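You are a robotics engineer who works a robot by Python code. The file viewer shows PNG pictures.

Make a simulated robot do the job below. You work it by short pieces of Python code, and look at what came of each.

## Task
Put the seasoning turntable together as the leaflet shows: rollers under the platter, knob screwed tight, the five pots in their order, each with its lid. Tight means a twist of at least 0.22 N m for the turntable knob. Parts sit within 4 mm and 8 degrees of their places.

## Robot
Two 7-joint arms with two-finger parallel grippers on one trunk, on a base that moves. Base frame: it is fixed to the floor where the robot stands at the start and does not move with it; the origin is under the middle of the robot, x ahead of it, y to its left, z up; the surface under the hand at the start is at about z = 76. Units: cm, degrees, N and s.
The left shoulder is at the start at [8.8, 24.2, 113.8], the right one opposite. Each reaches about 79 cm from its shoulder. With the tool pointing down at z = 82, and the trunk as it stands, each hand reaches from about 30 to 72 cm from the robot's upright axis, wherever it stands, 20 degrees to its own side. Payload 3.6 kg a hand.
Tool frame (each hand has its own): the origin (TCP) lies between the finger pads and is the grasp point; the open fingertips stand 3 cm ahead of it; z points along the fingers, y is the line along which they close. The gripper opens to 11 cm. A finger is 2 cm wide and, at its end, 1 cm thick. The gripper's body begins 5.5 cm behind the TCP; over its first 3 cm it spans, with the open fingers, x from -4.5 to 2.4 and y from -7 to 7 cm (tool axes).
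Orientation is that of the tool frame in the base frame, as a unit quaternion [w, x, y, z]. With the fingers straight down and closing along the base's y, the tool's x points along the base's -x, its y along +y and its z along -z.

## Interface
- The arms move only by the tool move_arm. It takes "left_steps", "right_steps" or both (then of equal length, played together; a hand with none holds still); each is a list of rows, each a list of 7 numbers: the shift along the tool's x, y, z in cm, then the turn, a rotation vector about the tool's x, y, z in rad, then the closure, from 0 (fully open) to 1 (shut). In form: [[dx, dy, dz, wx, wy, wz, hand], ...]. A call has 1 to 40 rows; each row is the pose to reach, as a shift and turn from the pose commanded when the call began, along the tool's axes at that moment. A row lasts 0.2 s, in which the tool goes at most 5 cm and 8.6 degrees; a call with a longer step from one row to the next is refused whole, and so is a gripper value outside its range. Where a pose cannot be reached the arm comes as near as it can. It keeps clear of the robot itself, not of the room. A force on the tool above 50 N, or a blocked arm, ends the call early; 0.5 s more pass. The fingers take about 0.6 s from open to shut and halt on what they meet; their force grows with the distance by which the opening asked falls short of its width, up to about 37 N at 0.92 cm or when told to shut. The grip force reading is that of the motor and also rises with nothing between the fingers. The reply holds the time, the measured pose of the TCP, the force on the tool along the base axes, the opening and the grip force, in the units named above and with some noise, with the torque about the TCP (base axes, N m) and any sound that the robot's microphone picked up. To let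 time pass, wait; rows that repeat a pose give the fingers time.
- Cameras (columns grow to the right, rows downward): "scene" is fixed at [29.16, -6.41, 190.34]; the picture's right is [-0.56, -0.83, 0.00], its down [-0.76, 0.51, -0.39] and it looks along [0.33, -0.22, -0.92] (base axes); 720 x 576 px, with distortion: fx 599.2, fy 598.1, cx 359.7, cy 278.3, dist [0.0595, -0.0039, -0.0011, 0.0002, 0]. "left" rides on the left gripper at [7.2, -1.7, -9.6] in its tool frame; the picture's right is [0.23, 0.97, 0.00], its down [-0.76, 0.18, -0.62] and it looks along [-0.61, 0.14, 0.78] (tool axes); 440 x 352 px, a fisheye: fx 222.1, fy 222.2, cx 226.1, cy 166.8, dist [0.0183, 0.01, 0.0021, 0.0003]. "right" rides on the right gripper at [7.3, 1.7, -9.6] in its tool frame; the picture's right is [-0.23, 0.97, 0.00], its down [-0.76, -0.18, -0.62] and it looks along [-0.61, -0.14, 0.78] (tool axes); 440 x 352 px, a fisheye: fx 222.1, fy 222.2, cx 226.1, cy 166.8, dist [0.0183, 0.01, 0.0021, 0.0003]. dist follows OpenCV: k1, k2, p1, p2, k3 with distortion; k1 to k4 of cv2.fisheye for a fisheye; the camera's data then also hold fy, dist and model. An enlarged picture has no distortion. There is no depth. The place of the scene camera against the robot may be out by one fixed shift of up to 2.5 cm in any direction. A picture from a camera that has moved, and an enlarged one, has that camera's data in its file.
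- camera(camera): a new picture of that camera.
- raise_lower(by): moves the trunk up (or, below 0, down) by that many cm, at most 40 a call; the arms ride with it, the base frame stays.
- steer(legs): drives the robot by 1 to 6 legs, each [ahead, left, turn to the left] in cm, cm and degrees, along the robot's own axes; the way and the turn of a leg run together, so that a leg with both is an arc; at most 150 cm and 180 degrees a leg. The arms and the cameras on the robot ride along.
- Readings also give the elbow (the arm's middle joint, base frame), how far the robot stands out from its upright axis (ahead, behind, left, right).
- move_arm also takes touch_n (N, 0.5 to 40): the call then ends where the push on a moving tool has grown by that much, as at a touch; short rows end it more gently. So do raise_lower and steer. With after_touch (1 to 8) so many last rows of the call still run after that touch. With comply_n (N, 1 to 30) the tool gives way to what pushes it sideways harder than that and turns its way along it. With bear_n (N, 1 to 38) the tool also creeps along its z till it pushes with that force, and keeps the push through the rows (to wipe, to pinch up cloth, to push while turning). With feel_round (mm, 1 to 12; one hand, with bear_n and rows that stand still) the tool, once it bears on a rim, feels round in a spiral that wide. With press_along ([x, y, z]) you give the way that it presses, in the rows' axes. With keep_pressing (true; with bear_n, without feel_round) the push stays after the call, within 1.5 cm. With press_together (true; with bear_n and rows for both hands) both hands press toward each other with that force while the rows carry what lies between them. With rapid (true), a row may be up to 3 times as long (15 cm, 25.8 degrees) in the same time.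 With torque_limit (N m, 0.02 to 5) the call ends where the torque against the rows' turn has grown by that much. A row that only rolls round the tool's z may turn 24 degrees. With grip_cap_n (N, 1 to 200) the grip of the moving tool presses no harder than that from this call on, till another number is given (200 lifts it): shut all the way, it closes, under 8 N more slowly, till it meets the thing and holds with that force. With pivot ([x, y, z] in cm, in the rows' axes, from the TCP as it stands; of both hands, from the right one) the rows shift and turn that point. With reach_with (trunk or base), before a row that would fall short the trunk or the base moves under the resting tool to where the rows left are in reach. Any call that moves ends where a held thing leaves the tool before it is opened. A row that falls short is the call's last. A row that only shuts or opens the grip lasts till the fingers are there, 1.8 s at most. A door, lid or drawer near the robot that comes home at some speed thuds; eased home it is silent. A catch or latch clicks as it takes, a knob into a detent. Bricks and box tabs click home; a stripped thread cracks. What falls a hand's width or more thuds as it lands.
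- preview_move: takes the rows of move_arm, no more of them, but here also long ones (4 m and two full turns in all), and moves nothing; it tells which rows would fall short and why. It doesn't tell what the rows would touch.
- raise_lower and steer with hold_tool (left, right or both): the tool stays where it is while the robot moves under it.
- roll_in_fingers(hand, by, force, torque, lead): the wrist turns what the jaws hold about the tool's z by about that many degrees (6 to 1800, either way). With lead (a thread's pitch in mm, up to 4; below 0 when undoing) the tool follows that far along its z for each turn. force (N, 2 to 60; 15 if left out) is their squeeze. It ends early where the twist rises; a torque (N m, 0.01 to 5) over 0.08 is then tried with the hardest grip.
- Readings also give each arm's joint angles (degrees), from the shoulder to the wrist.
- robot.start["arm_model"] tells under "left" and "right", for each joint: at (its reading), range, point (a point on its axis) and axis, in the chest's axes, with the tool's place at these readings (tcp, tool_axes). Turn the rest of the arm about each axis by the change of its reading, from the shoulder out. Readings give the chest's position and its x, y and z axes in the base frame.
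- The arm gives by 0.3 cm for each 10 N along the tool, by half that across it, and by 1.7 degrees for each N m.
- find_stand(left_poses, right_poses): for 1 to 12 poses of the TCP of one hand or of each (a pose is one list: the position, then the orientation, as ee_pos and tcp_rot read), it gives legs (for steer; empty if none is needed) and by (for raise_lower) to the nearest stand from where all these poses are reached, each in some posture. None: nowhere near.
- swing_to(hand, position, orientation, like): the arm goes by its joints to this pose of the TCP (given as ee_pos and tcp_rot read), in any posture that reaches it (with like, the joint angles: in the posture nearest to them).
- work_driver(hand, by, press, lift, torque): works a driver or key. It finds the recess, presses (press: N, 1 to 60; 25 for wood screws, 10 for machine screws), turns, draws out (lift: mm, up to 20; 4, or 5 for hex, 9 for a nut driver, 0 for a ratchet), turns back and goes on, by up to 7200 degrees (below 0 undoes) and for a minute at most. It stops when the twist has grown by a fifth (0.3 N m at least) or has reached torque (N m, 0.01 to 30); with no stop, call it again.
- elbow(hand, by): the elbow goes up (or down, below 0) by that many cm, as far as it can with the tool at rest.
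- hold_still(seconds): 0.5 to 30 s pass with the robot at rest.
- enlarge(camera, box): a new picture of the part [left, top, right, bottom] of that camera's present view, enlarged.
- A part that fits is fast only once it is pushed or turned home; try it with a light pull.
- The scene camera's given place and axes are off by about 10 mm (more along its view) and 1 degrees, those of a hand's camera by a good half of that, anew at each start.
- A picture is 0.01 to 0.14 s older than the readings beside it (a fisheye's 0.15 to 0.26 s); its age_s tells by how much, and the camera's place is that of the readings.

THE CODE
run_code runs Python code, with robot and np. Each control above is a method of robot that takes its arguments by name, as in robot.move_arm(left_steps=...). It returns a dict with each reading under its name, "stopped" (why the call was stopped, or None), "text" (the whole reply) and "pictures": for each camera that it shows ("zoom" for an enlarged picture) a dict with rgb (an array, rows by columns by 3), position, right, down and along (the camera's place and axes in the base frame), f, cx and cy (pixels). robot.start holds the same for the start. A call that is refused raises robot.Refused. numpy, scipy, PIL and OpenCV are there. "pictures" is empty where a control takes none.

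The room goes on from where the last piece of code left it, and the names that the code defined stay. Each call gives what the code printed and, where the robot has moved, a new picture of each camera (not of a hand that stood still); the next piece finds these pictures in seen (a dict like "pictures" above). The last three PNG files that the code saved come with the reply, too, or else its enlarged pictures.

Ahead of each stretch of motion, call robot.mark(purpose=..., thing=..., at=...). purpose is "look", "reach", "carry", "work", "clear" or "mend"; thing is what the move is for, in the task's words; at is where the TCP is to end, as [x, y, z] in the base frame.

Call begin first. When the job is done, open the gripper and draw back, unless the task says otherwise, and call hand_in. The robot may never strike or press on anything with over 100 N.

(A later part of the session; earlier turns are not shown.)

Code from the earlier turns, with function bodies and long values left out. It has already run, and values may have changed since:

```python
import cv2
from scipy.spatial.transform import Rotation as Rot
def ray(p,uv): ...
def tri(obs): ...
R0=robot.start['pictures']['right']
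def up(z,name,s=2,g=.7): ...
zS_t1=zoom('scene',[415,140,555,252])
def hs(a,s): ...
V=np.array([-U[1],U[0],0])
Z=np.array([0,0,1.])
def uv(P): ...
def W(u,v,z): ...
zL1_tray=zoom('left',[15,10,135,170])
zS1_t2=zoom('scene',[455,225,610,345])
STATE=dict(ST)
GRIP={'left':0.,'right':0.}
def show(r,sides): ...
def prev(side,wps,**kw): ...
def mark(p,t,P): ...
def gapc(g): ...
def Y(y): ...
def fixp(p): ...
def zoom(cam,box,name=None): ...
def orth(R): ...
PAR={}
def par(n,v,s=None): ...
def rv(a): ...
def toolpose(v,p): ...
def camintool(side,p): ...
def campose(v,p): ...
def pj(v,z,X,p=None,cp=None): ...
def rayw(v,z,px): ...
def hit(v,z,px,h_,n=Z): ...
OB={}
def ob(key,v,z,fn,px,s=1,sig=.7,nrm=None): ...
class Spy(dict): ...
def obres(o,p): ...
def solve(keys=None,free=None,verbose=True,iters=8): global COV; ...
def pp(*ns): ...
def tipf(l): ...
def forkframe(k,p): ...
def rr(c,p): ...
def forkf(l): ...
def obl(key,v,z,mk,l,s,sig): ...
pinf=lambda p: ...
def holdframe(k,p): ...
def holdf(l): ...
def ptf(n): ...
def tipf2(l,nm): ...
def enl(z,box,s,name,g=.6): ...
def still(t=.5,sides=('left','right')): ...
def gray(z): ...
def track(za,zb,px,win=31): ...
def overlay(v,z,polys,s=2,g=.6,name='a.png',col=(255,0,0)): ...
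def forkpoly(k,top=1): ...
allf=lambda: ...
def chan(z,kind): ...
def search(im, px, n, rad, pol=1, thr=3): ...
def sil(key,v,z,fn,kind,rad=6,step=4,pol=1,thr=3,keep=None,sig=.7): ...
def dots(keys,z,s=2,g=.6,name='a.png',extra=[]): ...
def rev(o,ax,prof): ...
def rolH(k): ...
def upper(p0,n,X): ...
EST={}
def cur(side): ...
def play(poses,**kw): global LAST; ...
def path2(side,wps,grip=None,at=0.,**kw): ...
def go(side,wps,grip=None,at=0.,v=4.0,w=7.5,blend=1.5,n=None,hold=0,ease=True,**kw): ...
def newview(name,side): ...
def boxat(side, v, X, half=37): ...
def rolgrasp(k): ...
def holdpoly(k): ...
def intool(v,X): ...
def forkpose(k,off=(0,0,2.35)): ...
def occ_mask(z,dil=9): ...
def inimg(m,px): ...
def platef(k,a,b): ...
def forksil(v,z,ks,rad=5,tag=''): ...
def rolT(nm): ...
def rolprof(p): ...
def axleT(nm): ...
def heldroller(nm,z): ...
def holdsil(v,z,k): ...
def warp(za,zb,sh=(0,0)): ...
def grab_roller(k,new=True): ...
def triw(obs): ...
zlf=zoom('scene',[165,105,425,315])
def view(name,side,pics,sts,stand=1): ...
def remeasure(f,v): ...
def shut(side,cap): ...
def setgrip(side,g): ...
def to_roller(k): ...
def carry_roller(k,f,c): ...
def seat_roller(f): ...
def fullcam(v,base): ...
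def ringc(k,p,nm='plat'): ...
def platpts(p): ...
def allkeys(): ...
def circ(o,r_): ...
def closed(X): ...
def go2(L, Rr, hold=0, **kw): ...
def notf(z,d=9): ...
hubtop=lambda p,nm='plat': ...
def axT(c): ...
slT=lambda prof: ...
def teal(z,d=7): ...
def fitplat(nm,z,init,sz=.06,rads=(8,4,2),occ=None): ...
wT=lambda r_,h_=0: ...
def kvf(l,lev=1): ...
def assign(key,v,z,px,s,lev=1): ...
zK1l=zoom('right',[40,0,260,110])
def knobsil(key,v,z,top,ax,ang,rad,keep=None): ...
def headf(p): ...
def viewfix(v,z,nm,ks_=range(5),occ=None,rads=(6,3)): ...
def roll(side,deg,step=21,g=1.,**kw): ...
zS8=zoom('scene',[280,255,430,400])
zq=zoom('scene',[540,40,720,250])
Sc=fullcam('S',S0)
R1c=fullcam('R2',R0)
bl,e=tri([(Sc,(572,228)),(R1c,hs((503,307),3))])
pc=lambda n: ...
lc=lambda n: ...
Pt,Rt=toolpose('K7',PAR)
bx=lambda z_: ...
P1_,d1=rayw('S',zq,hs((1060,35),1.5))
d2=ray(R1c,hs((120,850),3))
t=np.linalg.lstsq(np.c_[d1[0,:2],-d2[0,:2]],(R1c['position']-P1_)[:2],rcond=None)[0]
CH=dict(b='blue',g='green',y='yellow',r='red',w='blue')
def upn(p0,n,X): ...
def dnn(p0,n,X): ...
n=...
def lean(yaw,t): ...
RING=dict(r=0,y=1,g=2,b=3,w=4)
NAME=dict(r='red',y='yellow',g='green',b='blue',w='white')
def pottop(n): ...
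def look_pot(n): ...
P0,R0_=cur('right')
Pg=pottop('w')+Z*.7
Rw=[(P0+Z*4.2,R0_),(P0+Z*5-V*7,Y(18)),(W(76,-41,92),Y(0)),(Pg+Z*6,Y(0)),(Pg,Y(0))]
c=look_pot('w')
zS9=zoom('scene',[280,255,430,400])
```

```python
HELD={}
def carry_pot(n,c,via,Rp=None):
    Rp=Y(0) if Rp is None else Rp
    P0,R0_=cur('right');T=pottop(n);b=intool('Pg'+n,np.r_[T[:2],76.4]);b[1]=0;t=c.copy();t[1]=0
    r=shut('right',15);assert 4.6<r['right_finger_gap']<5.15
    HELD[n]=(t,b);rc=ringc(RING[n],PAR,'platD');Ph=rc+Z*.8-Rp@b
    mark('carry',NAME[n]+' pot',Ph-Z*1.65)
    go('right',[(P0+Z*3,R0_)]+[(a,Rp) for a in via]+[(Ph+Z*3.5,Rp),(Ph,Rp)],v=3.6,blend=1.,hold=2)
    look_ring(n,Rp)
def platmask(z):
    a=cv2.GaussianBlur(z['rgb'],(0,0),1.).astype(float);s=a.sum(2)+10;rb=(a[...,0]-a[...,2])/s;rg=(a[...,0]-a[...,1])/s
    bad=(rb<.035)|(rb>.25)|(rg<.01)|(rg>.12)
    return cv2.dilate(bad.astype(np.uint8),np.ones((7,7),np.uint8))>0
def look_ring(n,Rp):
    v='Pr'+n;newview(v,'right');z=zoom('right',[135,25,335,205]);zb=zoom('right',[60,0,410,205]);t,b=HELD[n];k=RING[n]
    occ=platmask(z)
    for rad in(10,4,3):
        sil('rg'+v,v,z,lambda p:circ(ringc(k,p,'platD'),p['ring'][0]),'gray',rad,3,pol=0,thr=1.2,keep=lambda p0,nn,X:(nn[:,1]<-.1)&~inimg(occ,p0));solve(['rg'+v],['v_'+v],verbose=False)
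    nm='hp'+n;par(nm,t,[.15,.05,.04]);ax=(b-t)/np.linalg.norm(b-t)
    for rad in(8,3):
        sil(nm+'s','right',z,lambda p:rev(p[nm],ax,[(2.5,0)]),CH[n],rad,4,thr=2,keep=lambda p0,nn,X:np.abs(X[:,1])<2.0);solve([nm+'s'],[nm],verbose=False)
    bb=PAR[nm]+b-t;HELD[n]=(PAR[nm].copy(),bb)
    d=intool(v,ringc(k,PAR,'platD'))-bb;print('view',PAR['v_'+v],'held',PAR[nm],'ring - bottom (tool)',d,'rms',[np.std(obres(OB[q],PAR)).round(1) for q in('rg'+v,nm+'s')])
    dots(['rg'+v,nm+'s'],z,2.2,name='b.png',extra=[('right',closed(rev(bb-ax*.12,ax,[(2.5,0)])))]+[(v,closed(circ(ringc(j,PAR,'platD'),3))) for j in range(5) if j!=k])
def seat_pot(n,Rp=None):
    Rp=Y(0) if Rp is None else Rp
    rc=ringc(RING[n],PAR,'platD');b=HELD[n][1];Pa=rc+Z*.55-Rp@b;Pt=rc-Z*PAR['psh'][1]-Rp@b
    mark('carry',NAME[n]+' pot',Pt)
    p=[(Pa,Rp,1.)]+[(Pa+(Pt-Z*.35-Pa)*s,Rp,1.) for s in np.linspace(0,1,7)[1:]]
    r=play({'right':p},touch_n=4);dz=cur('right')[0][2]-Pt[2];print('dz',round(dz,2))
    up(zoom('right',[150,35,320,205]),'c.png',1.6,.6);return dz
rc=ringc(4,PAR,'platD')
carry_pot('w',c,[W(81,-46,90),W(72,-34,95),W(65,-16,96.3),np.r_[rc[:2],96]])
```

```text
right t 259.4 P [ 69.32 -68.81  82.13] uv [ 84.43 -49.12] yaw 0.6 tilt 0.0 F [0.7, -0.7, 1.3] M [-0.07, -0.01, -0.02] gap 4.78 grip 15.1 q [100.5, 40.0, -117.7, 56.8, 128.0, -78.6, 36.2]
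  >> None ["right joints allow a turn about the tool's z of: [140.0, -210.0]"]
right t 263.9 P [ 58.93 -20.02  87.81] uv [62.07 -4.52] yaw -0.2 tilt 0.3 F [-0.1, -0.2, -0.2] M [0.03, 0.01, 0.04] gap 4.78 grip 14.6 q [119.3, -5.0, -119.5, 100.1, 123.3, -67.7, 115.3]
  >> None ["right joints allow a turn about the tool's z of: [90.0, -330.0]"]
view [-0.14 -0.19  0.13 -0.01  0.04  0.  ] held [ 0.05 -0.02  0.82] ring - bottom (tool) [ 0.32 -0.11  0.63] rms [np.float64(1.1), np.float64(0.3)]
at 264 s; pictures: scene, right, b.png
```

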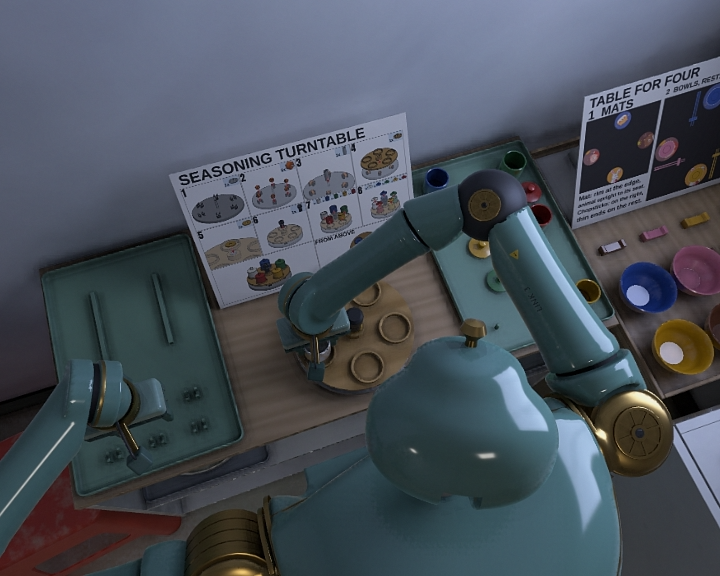

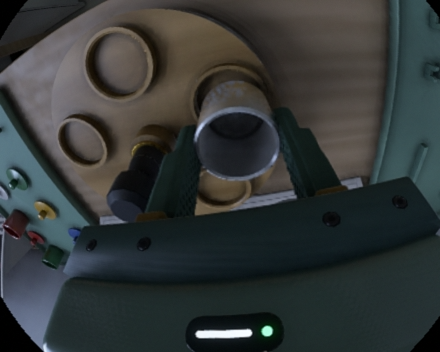

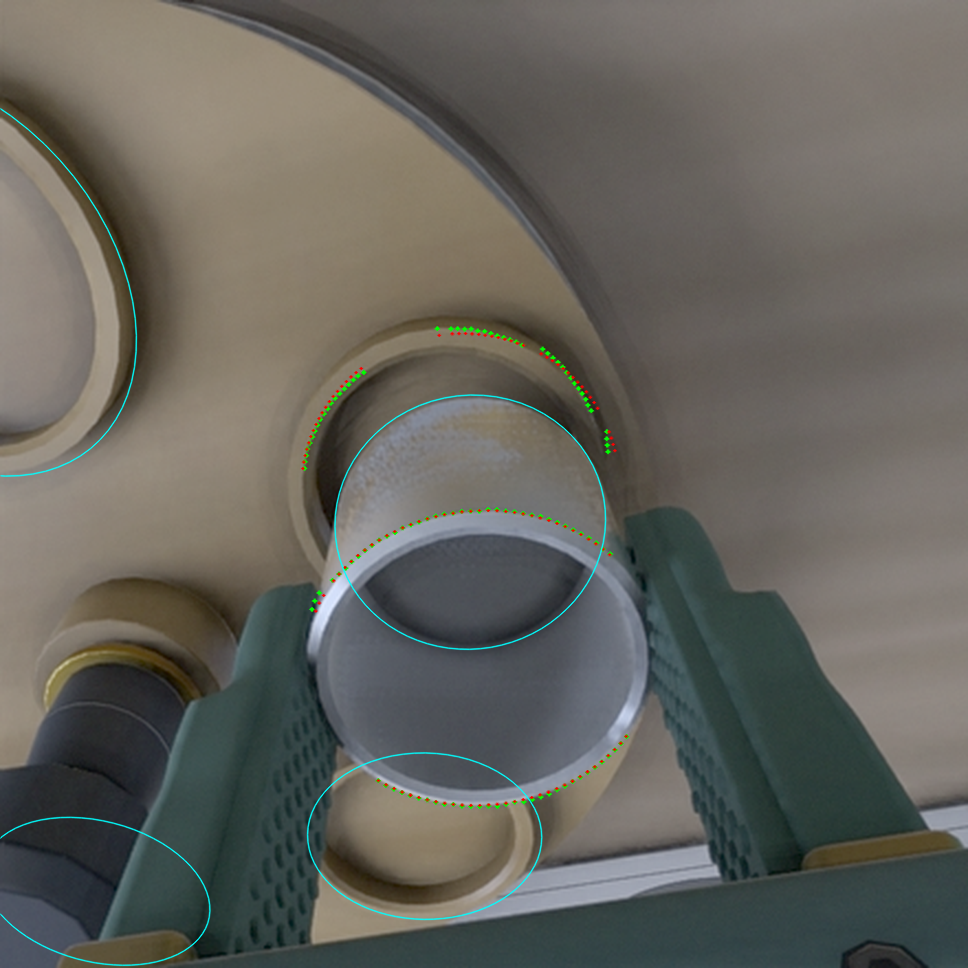

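```python
FILLED=[]
def look_ring(n,Rp,new=True):
    v='Pr'+n
    if new: newview(v,'right')
    OB.pop('rg'+v,None);PAR['v_'+v][:]=0
    z=zoom('right',[135,25,335,205]);zb=zoom('right',[50,0,420,205]);t,b=HELD[n];k=RING[n]
    occ=platmask(zb);ax=(b-t)/np.linalg.norm(b-t)
    m=np.zeros(occ.shape,np.uint8);cv2.fillConvexPoly(m,cv2.convexHull(pj('right',zb,rev(t,ax,[(2.7,0),(2.7,5)])).astype(np.int32)),1)
    for j in FILLED: cv2.fillConvexPoly(m,cv2.convexHull(pj(v,zb,rev(ringc(j,PAR,'platD'),Z,[(2.7,0),(2.7,4.2)])).astype(np.int32)),1)
    ks=viewfix(v,zb,'platD',occ=occ|(m>0),rads=(4,2.5,2))
    nm='hp'+n;par(nm,t,[.15,.05,.04])
    for rad in(8,3):
        sil(nm+'s','right',z,lambda p:rev(p[nm],ax,[(2.5,0)]),CH[n],rad,4,thr=2,keep=lambda p0,nn,X:np.abs(X[:,1])<2.0);solve([nm+'s'],[nm],verbose=False)
    bb=PAR[nm]+b-t;HELD[n]=(PAR[nm].copy(),bb)
    d=intool(v,ringc(k,PAR,'platD'))-bb;print('held',PAR[nm],'ring - bottom (tool)',d,'rms',np.std(obres(OB[nm+'s'],PAR)).round(1))
    dots(ks,zb,2,name='a.png')
    dots([nm+'s'],z,2.2,name='b.png',extra=[('right',closed(rev(bb-ax*.12,ax,[(2.5,0)])))]+[(v,closed(circ(ringc(j,PAR,'platD'),3))) for j in range(5)])
look_ring('w',Y(0),False)
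```

```text
Prw [ 0.08 -0.05 -0.    0.01 -0.01 -0.02] [0.3, 0.7, 0.3]
held [ 0.05 -0.02  0.82] ring - bottom (tool) [ 0.49 -0.31  0.49] rms 0.3
at 264 s; pictures: a.png, b.png
```

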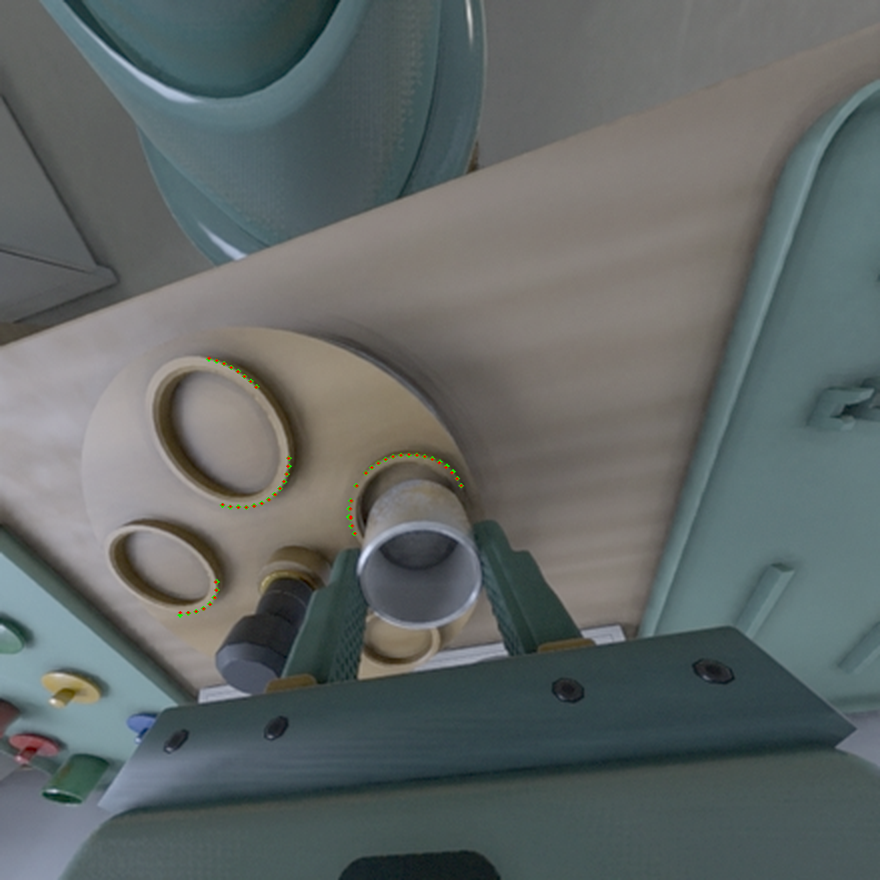

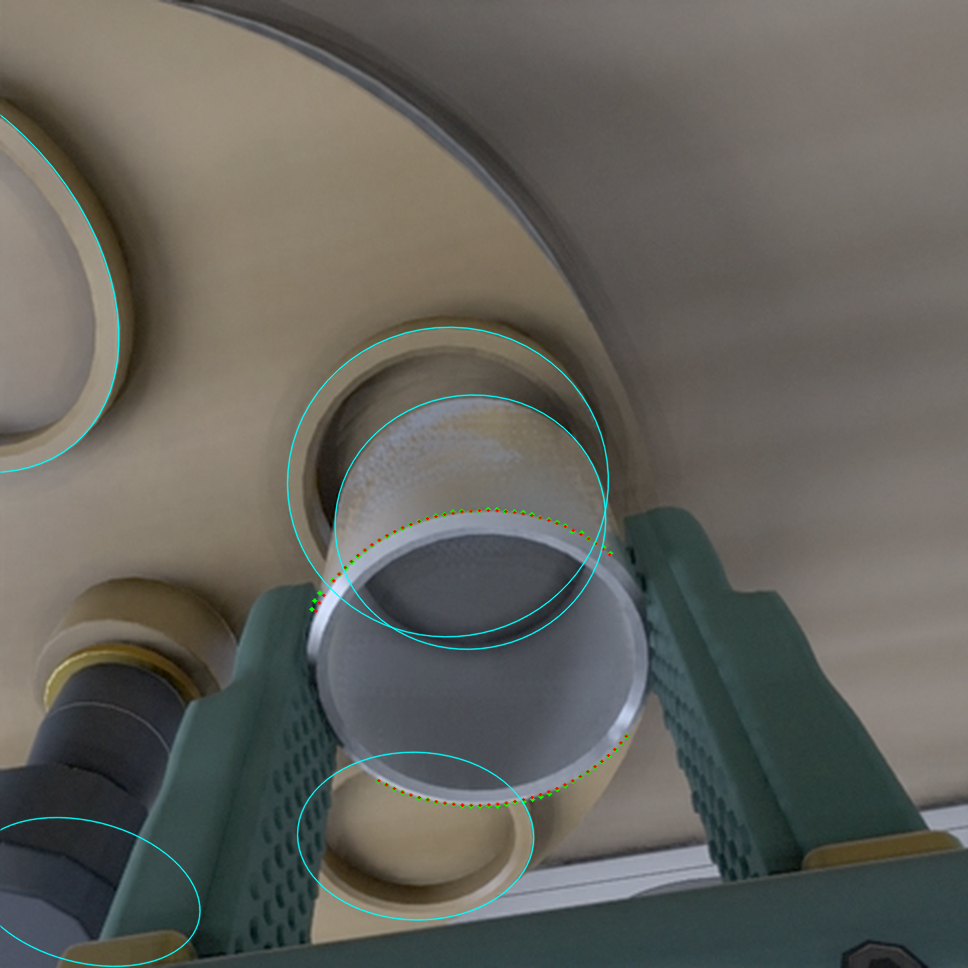

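```python
RCMD={}
def base_of(side):
    P,R=cur(side)
    if side in RCMD and np.degrees(Rot.from_matrix(RCMD[side]@R.T).magnitude())<1.5: R=RCMD[side]
    return P,R
def rows_of(side,poses):
    P0,R0_=base_of(side)
    return [[float(a) for a in np.r_[R0_.T@(P-P0),Rot.from_matrix(R0_.T@R).as_rotvec(),np.clip(g,0,1)]] for P,R,g in poses]
def play(poses,**kw):
    global LAST
    r=robot.move_arm(**{s+'_steps':rows_of(s,p) for s,p in poses.items()},**kw)
    STATE.update(r);LAST=r
    for s,p in poses.items():
        GRIP[s]=p[-1][2];EST.pop(s,None);Rm=cur(s)[1];e=Rot.from_matrix(Rm@p[-1][1].T).as_rotvec()
        RCMD[s]=Rot.from_rotvec(.25*e).as_matrix()@p[-1][1]
    show(r,list(poses));return r
def seat_pot(n,Rp=None):
    Rp=Y(0) if Rp is None else Rp
    rc=ringc(RING[n],PAR,'platD');b=HELD[n][1];Pa=rc+Z*.5-Rp@b;Pt=rc-Z*PAR['psh'][1]-Rp@b
    mark('carry',NAME[n]+' pot',Pt)
    p=[(Pa,Rp,1.),(Pa-Z*.1,Rp,1.)]+[(Pa-Z*.1+(Pt-Z*.3-Pa)*s,Rp,1.) for s in np.linspace(0,1,6)[1:]]
    r=play({'right':p},touch_n=4);dz=cur('right')[0][2]-Pt[2];print('dz',round(dz,2))
    up(zoom('right',[150,35,320,205]),'c.png',1.6,.6);return dz
dz=seat_pot('w')
```

```text
right t 266.1 P [ 58.36 -20.2   86.44] uv [61.57 -4.84] yaw -0.5 tilt 0.4 F [-0.4, 0.5, 1.0] M [0.04, -0.03, -0.01] gap 4.78 grip 14.8 q [117.7, -5.0, -120.6, 100.7, 121.1, -66.1, 115.8]
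  >> stopped in row 7 (right hand): the force on the tool changed by as much as was asked; the commanded pose now lies on the row's line, as far along as the tool got ["right joints allow a turn about the tool's z of: [90.0, -310.0]", "stopped in row 7 (right hand): the force on the tool changed by as much as was asked; the commanded pose now lies on the row's line, as far along as the tool got"]
dz 0.02
at 266 s; pictures: scene, right, c.png
```

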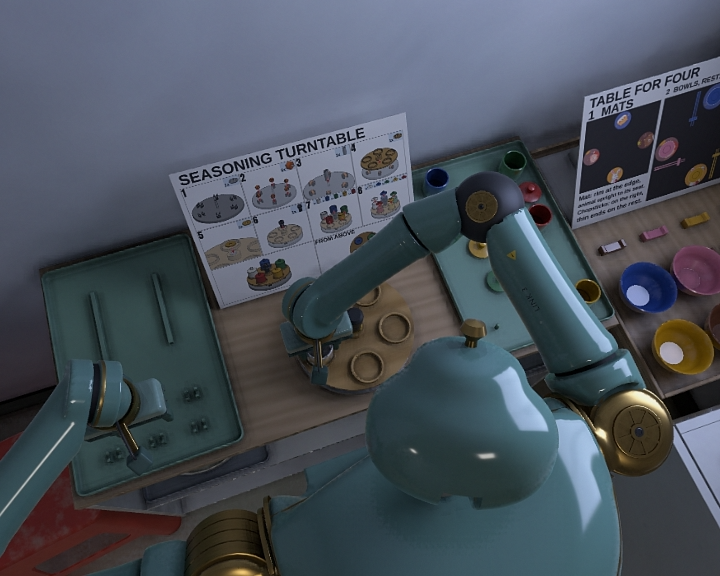

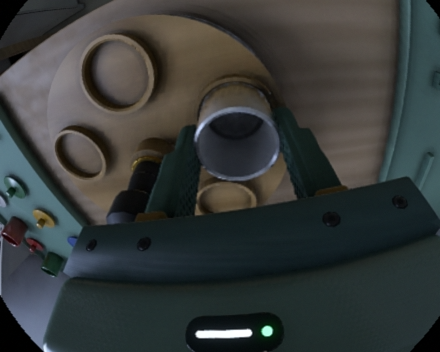

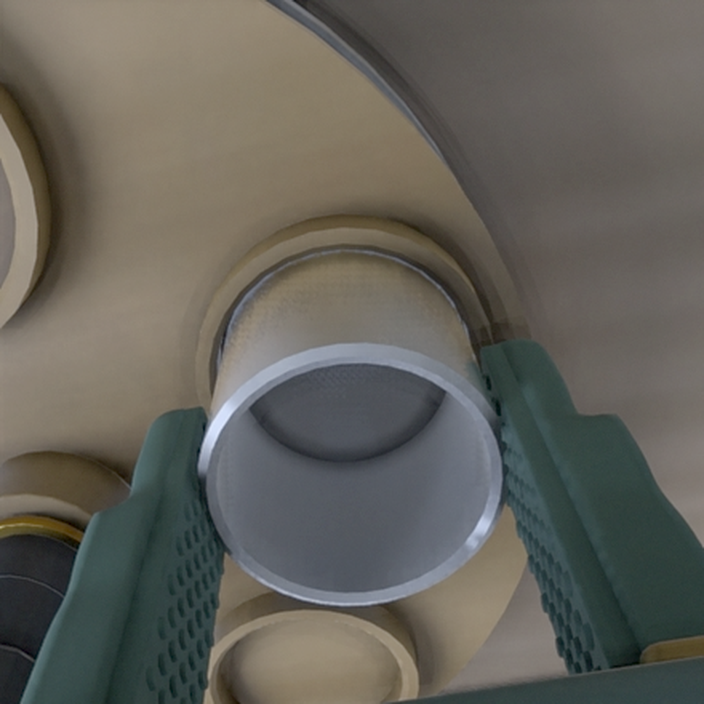

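```python
def scenecheck():
    z=zoom('scene',[280,255,430,400]);occ=platmask(z);m=np.zeros(occ.shape,np.uint8)
    for j in FILLED: cv2.fillConvexPoly(m,cv2.convexHull(pj('S',z,rev(ringc(j,PAR,'platD'),Z,[(2.6,0),(2.6,4.3)])).astype(np.int32)),1)
    init=PAR['platD'].copy();fitplat('platD',z,init,.02,occ=teal(z)|(m>0));return z
def to_pot(n,via,Rp=None,up_=93.2,prevn=None,hover=6):
    Rp=Y(0) if Rp is None else Rp
    P0,R0_=cur('right');mark('clear',NAME[prevn]+' pot',P0+Z*4);setgrip('right',gapc(6.7))
    Pg=pottop(n)+Z*.7-Rp[:,2]*0;Pg=pottop(n)-Rp[:,2]*.7
    a=P0.copy();a[2]=up_
    Rw=[(a,R0_)]+[(q,Rp) for q in via]+[(Pg+Z*hover,Rp),(Pg,Rp)]
    t=robot.preview_move(right_steps=rows_of('right',path2('right',Rw)))['text'];assert 'every row' in t,t
    mark('reach',NAME[n]+' pot',Pg)
    go('right',Rw,v=3.6,blend=1.,hold=1)
    return look_pot(n)
FILLED.append(RING['w'])
c=to_pot('b',[W(65,-18,94),W(76,-39.8,91)],prevn='w')
z=scenecheck()
```

```text
right t 266.8 P [ 58.41 -20.22  86.39] uv [61.62 -4.84] yaw -0.5 tilt 0.4 F [-0.4, 0.2, -0.1] M [-0.01, 0.01, 0.0] gap 6.68 grip 0.0 q [117.6, -5.0, -120.6, 100.6, 121.0, -66.1, 115.7]
  >> None ["right joints allow a turn about the tool's z of: [90.0, -310.0]"]
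right t 271.2 P [ 76.85 -61.16  81.87] uv [ 89.79 -39.81] yaw 0.2 tilt 0.4 F [0.4, 0.3, 0.0] M [0.01, 0.02, -0.02] gap 6.68 grip 0.0 q [94.4, 19.2, -112.0, 31.2, 133.2, -86.0, 35.4]
  >> None ["right joints allow a turn about the tool's z of: [140.0, -210.0]"]
pot top in tool [-0.15  0.18  0.79] [-0.11  0.03  0.16 -0.02 -0.02  0.  ] rms 0.4
platD [58.946, -28.062, 80.775, 165.676] +- [0.01, 0.01, 0.02, 0.05]
off pin (uv) [0.04 0.01]
at 271 s; pictures: scene, right, a.png, b.png
```

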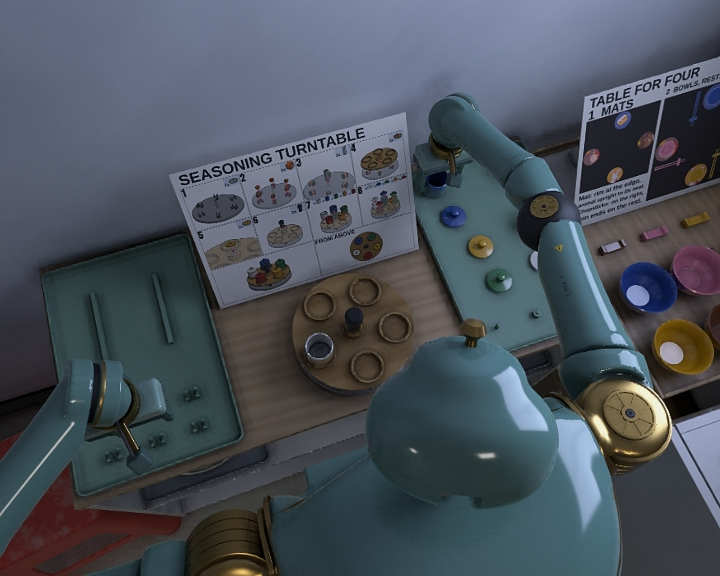

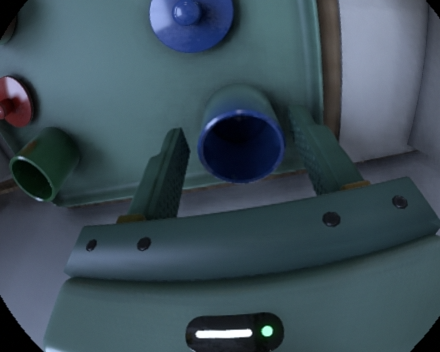

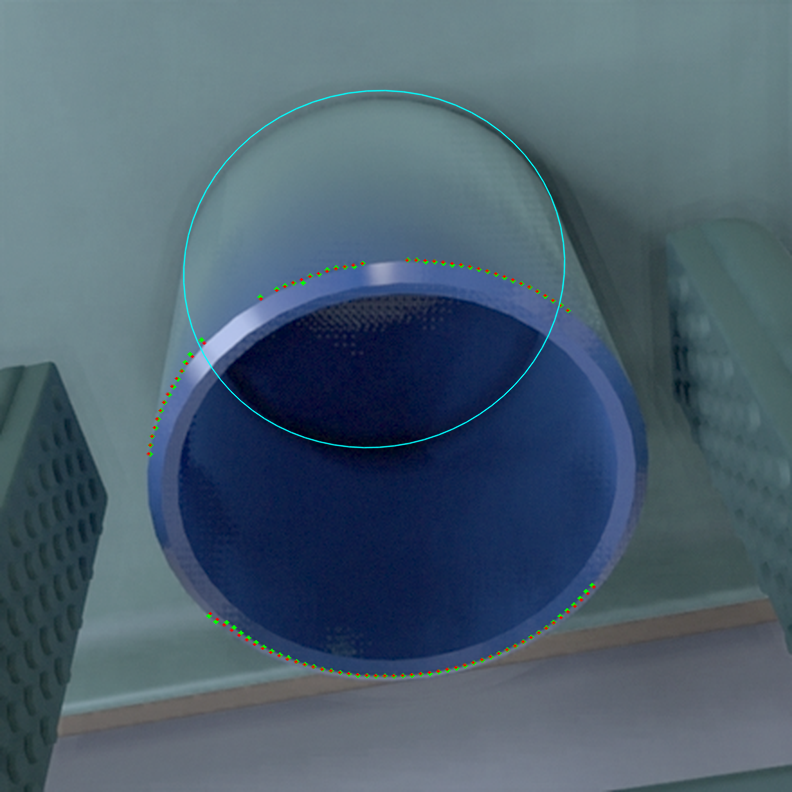

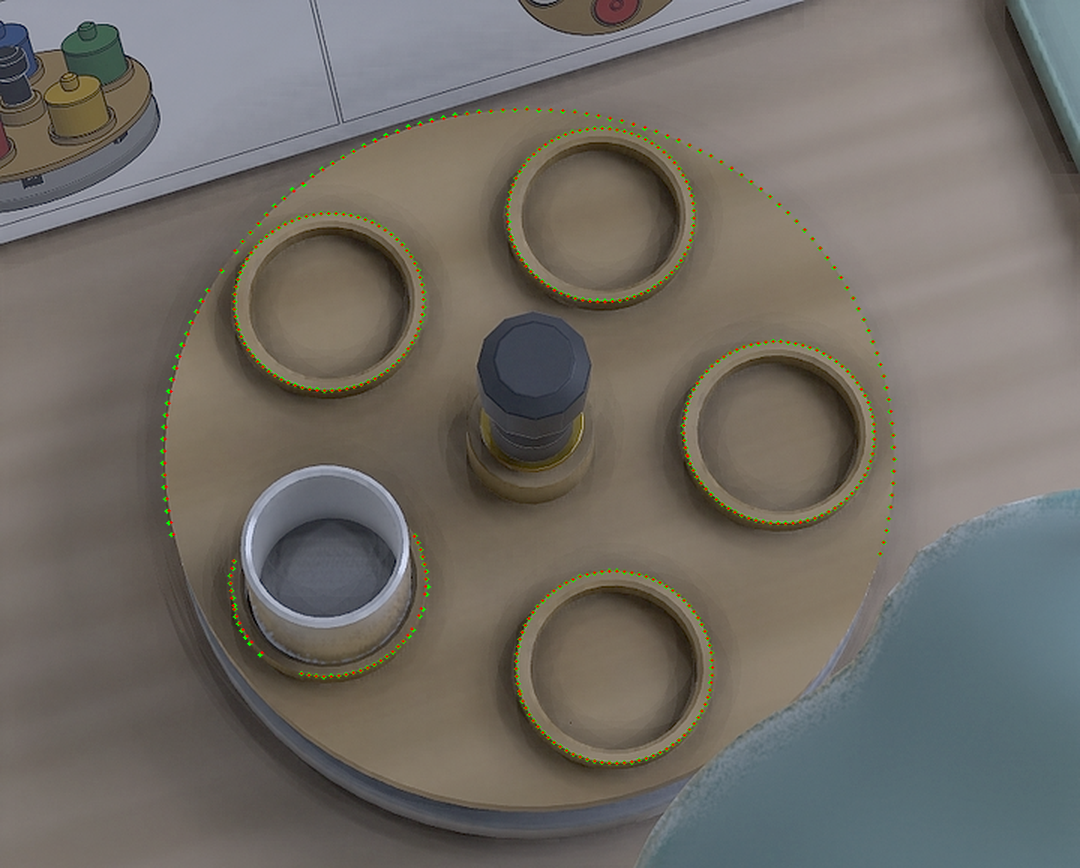

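```python
rc=ringc(RING['b'],PAR,'platD');print(uv(rc))
carry_pot('b',c,[W(85,-40,88),W(74,-39,91),W(71,-26,92),W(70.6,-12,92.5)])
```

```text
[70.4  -7.68 81.61]
right t 272.8 P [ 76.76 -61.1   82.01] uv [ 89.68 -39.78] yaw 0.3 tilt 0.4 F [0.0, -0.3, 1.9] M [-0.09, -0.05, 0.0] gap 4.93 grip 14.5 q [94.6, 19.5, -112.2, 32.2, 132.6, -85.4, 36.1]
  >> None ["right joints allow a turn about the tool's z of: [140.0, -210.0]"]
right t 276.6 P [ 66.1  -24.89  87.85] uv [70.24 -7.42] yaw 0.1 tilt 0.3 F [0.2, -0.8, -0.9] M [-0.02, 0.0, -0.02] gap 4.93 grip 13.9 q [112.6, 1.9, -116.6, 87.7, 125.4, -76.2, 101.5]
  >> None ["right joints allow a turn about the tool's z of: [100.0, -310.0]"]
Prb [-0.02  0.01  0.01  0.05  0.06  0.08] [0.2, 0.0, 0.6, 0.6, 0.3]
held [-0.15 -0.02  0.8 ] ring - bottom (tool) [-0.   -0.18  0.56] rms 0.3
at 277 s; pictures: scene, right, a.png, b.png
```

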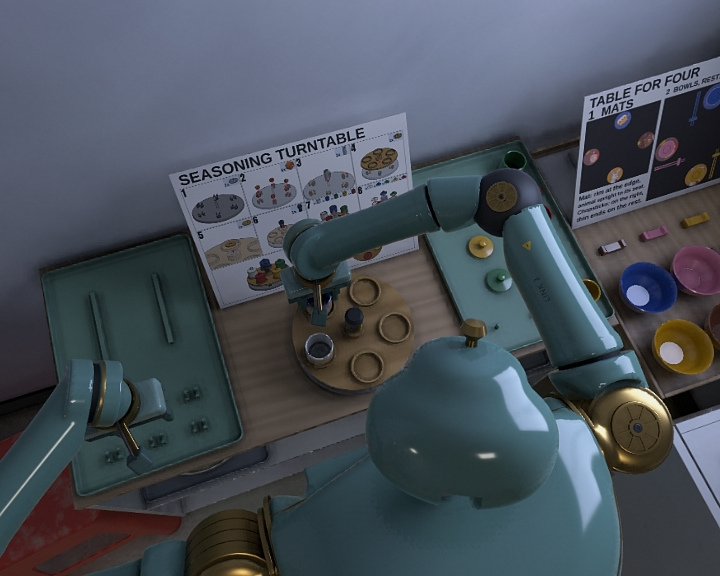

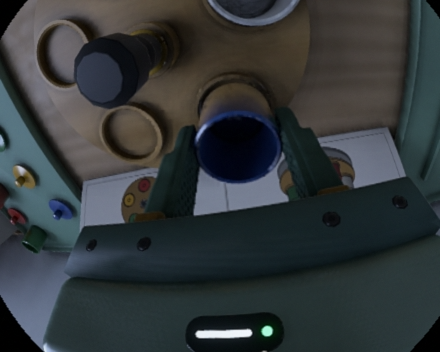

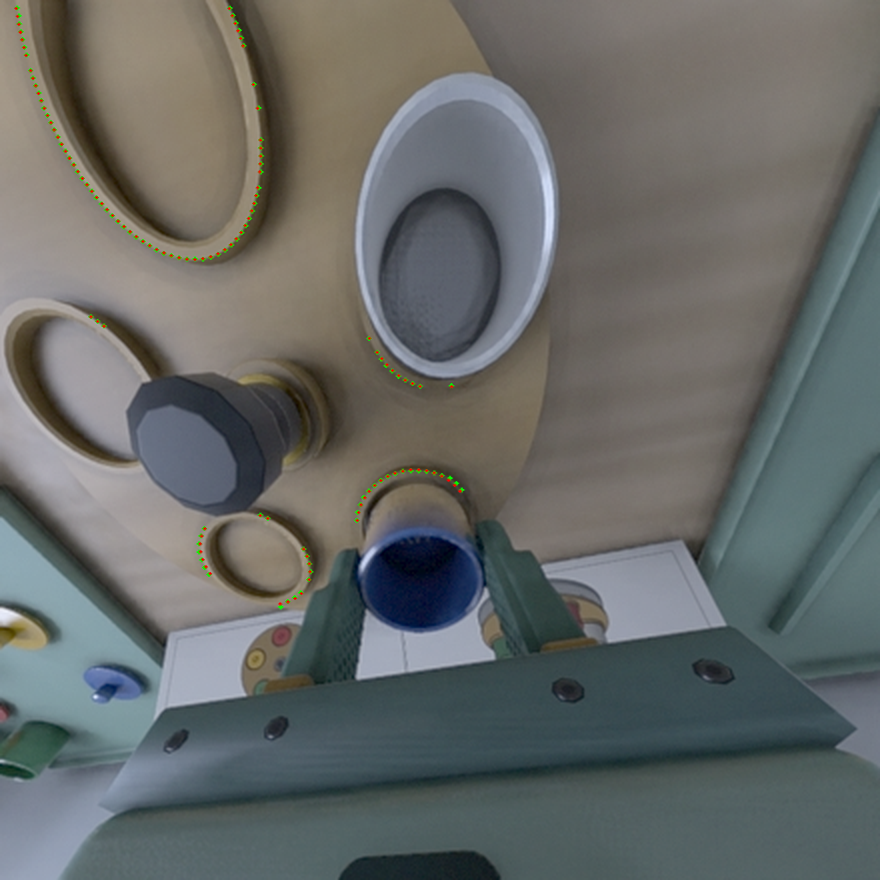

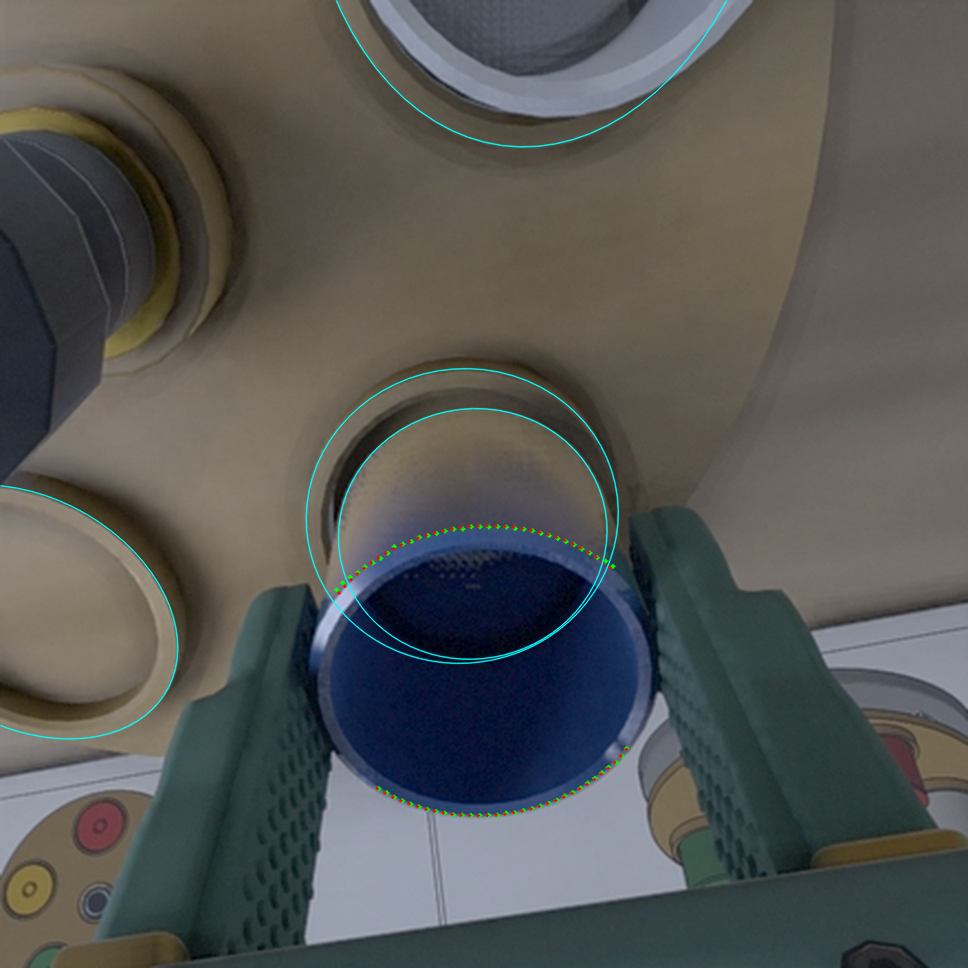

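```python
dz=seat_pot('b');assert abs(dz)<.3
FILLED.append(RING['b'])
Rg=lean(0,14)
c=to_pot('g',[W(70.5,-18,92),W(75,-42,91)],Rp=Rg,up_=91.5,prevn='b')
z=scenecheck()
```

```text
right t 278.8 P [ 66.29 -25.07  86.41] uv [70.47 -7.55] yaw 0.1 tilt 0.3 F [-1.0, 1.0, -0.6] M [-0.02, 0.0, 0.0] gap 4.93 grip 14.6 q [110.7, 1.8, -117.4, 86.8, 123.5, -75.1, 100.9]
  >> stopped in row 7 (right hand): the force on the tool changed by as much as was asked; the commanded pose now lies on the row's line, as far along as the tool got ["right joints allow a turn about the tool's z of: [100.0, -290.0]", "stopped in row 7 (right hand): the force on the tool changed by as much as was asked; the commanded pose now lies on the row's line, as far along as the tool got"]
dz 0.01
right t 279.3 P [ 66.02 -25.25  86.2 ] uv [70.25 -7.79] yaw 0.1 tilt 0.3 F [-0.1, -0.2, 1.0] M [-0.01, 0.02, 0.0] gap 6.76 grip 0.1 q [110.7, 1.9, -117.5, 87.0, 123.4, -75.0, 101.1]
  >> None ["right joints allow a turn about the tool's z of: [100.0, -290.0]"]
right t 283.7 P [ 71.1  -77.28  81.9 ] uv [ 88.28 -56.86] yaw 0.0 tilt 13.8 F [-0.3, -0.8, 0.1] M [0.02, 0.03, 0.01] gap 6.76 grip 0.0 q [96.1, 43.4, -112.6, 45.6, 123.9, -64.5, 17.7]
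  >> None ["right joints allow a turn about the tool's z of: [160.0, -190.0]"]
pot top in tool [0.04 0.06 0.92] [ 0.06 -0.1   0.18 -0.03  0.02 -0.  ] rms 1.4
platD [58.98, -28.05, 80.784, 165.662] +- [0.01, 0.01, 0.02, 0.05]
off pin (uv) [0.07 0.03]
at 284 s; pictures: scene, right, c.png, a.png, b.png
```

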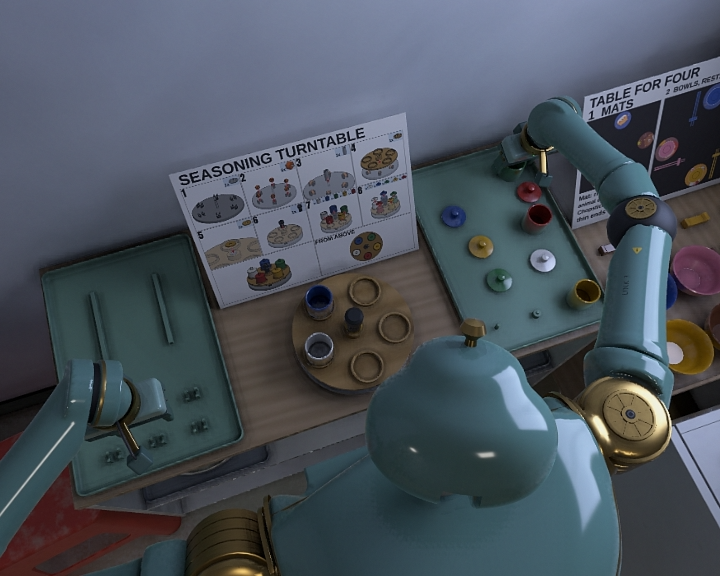

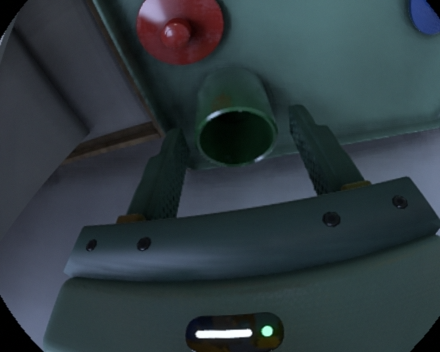

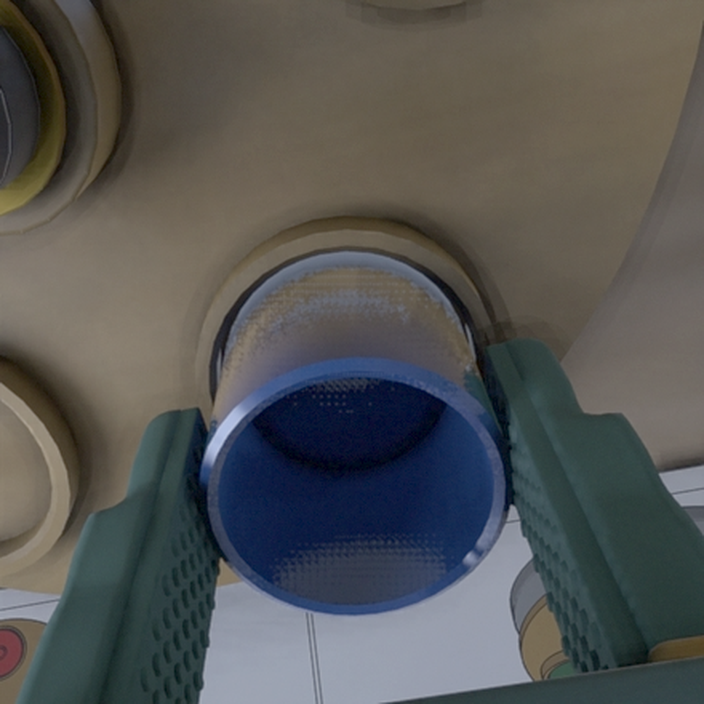

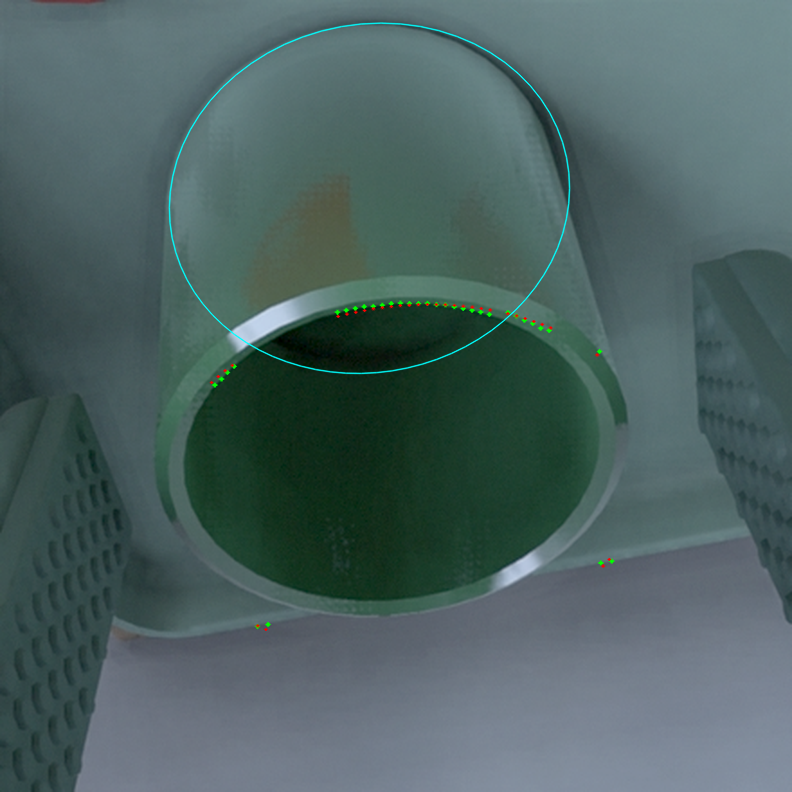

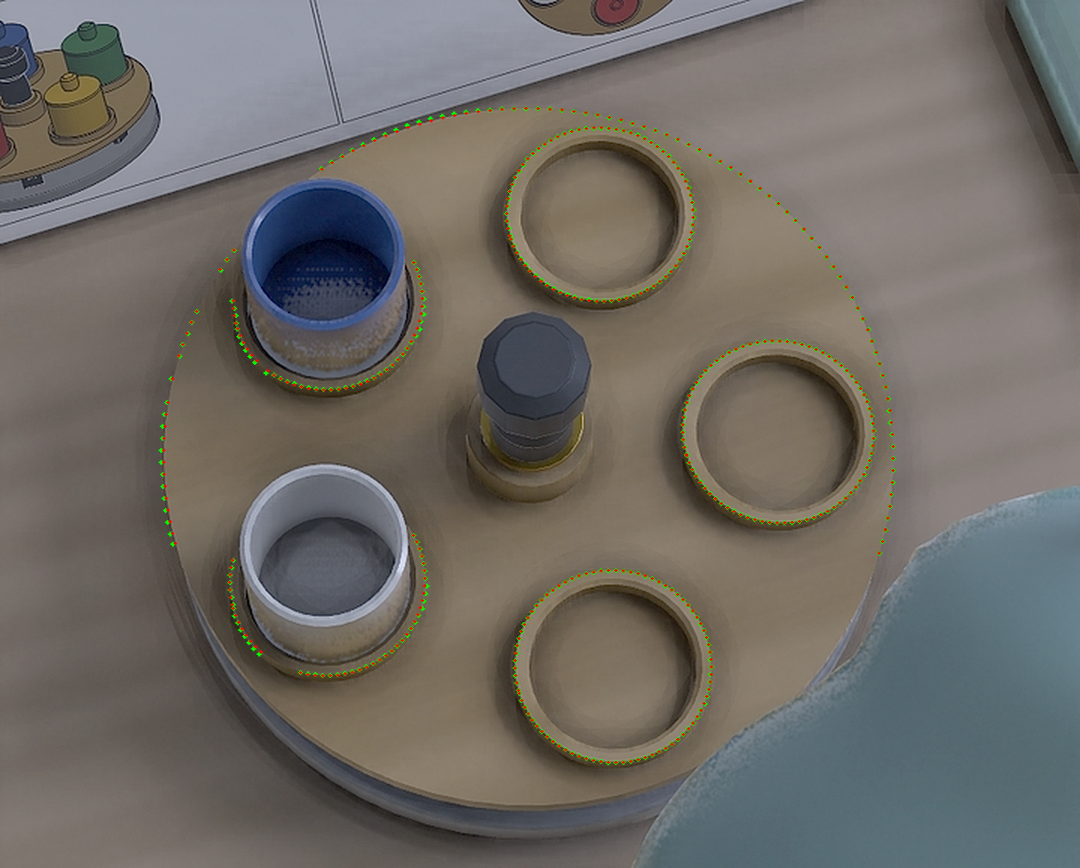

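```python
RIN=2.17
def look_pot(n,new=True):
    v='Pg'+n
    if new: newview(v,'right')
    PAR['v_'+v][:]=0;T=pottop(n);z=zoom('right',boxat('right',v,T-Z*1.5,65))
    for rad in(20,8,3):
        sil('pg'+n,v,z,lambda p:circ(np.r_[p['pot_'+n],p['potz']+.12],RIN),'dark',rad,5,thr=4);solve(['pg'+n],['v_'+v],verbose=False)
    c=intool(v,T);print('pot top in tool',c,PAR['v_'+v],'rms',np.std(obres(OB['pg'+n],PAR)).round(1))
    dots(['pg'+n],z,1.8,extra=[(v,closed(circ(T-Z*4.7,2.5))),(v,closed(circ(T,2.5)))]);return c
def look_ring(n,Rp,new=True):
    v='Pr'+n
    if new: newview(v,'right')
    PAR['v_'+v][:]=0
    t,b=HELD[n];k=RING[n];z=zoom('right',[135,5,335,205]);zb=zoom('right',[50,0,420,205])
    occ=platmask(zb);ax=(b-t)/np.linalg.norm(b-t)
    m=np.zeros(occ.shape,np.uint8);cv2.fillConvexPoly(m,cv2.convexHull(pj('right',zb,rev(t,ax,[(2.7,0),(2.7,5)])).astype(np.int32)),1)
    for j in FILLED: cv2.fillConvexPoly(m,cv2.convexHull(pj(v,zb,rev(ringc(j,PAR,'platD'),Z,[(2.7,0),(2.7,4.2)])).astype(np.int32)),1)
    ks=viewfix(v,zb,'platD',occ=occ|(m>0),rads=(4,2.5,2))
    nm='hp'+n;PAR.pop(nm,None);par(nm,t,[.15,.05,.04])
    for rad in(8,3):
        sil(nm+'s','right',z,lambda p:rev(p[nm],ax,[(RIN,-.12)]),'dark',rad,4,thr=4);solve([nm+'s'],[nm],verbose=False)
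    bb=PAR[nm]+b-t;HELD[n]=(PAR[nm].copy(),bb)
    d=intool(v,ringc(k,PAR,'platD'))-bb;print('held',PAR[nm],'ring - bottom (uvz)',uv(Rp@d),'rms',np.std(obres(OB[nm+'s'],PAR)).round(1))
    dots([nm+'s'],z,2.2,name='b.png',extra=[('right',closed(rev(bb-ax*.12,ax,[(2.5,0)])))]+[(v,closed(circ(ringc(j,PAR,'platD'),3))) for j in range(5)])
c=look_pot('g',False)
```

```text
pot top in tool [ 0.08 -0.01  1.32] [ 0.02 -0.01  0.58 -0.08 -0.09 -0.  ] rms 1.2
at 284 s; pictures: a.png
```

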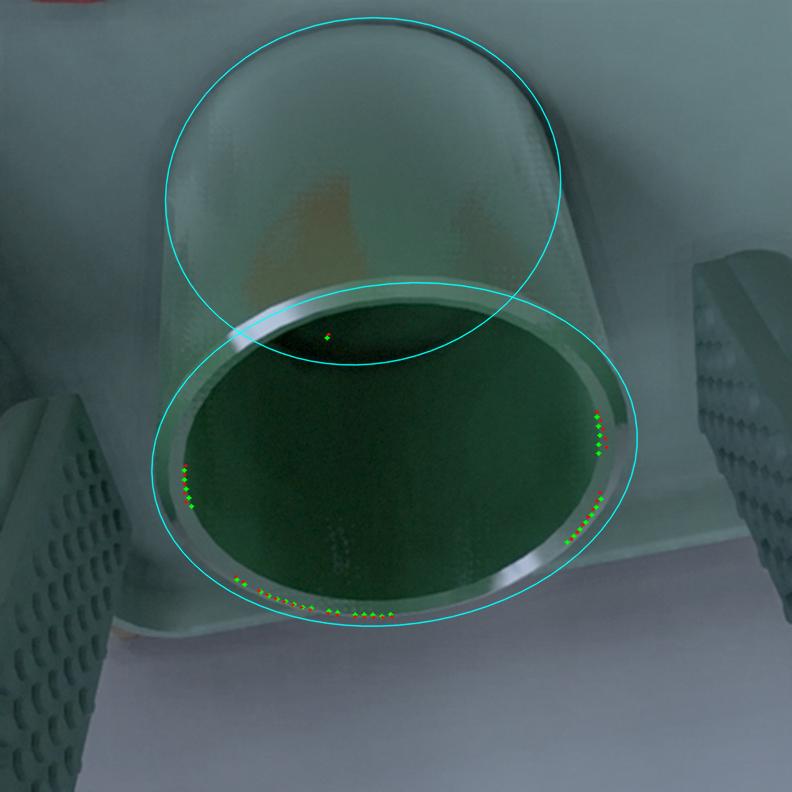

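```python
def look_pot(n,new=True,seed=None):
    v='Pg'+n
    if new: newview(v,'right')
    PAR['v_'+v][:]=0;OB.pop('pg'+n,None);T=pottop(n);z=zoom('right',boxat('right',v,T-Z*1.5,65));nm='pt'+n
    PAR.pop(nm,None);par(nm,T-Z*.1,[.5,.5,.15]);f=lambda p:circ(p[nm]+Z*.12,RIN)
    if seed is not None:
        ob('seed',v,z,lambda p:(p[nm]+Z*.12)[None],[seed],1.8,1);solve(['seed'],[nm],verbose=False);OB.pop('seed')
    for rad in(12,6,3):
        sil('hq'+n+'s',v,z,f,'dark',rad,5,thr=4);solve(['hq'+n+'s'],[nm],verbose=False)
    T=PAR[nm];c=intool(v,T);print('pot top',T,T-pottop(n),'in tool',c,'rms',np.std(obres(OB['hq'+n+'s'],PAR)).round(1))
    dots(['hq'+n+'s'],z,1.8,extra=[(v,closed(circ(np.r_[T[:2],76.52],2.5))),(v,closed(circ(T,2.5)))]);return c
c=look_pot('g',False,(392,463))
```

```text
pot top [ 71.37 -77.3   80.38] [-0.03 -0.   -0.84] in tool [ 0.15 -0.03  1.57] rms 0.3
at 284 s; pictures: a.png
```

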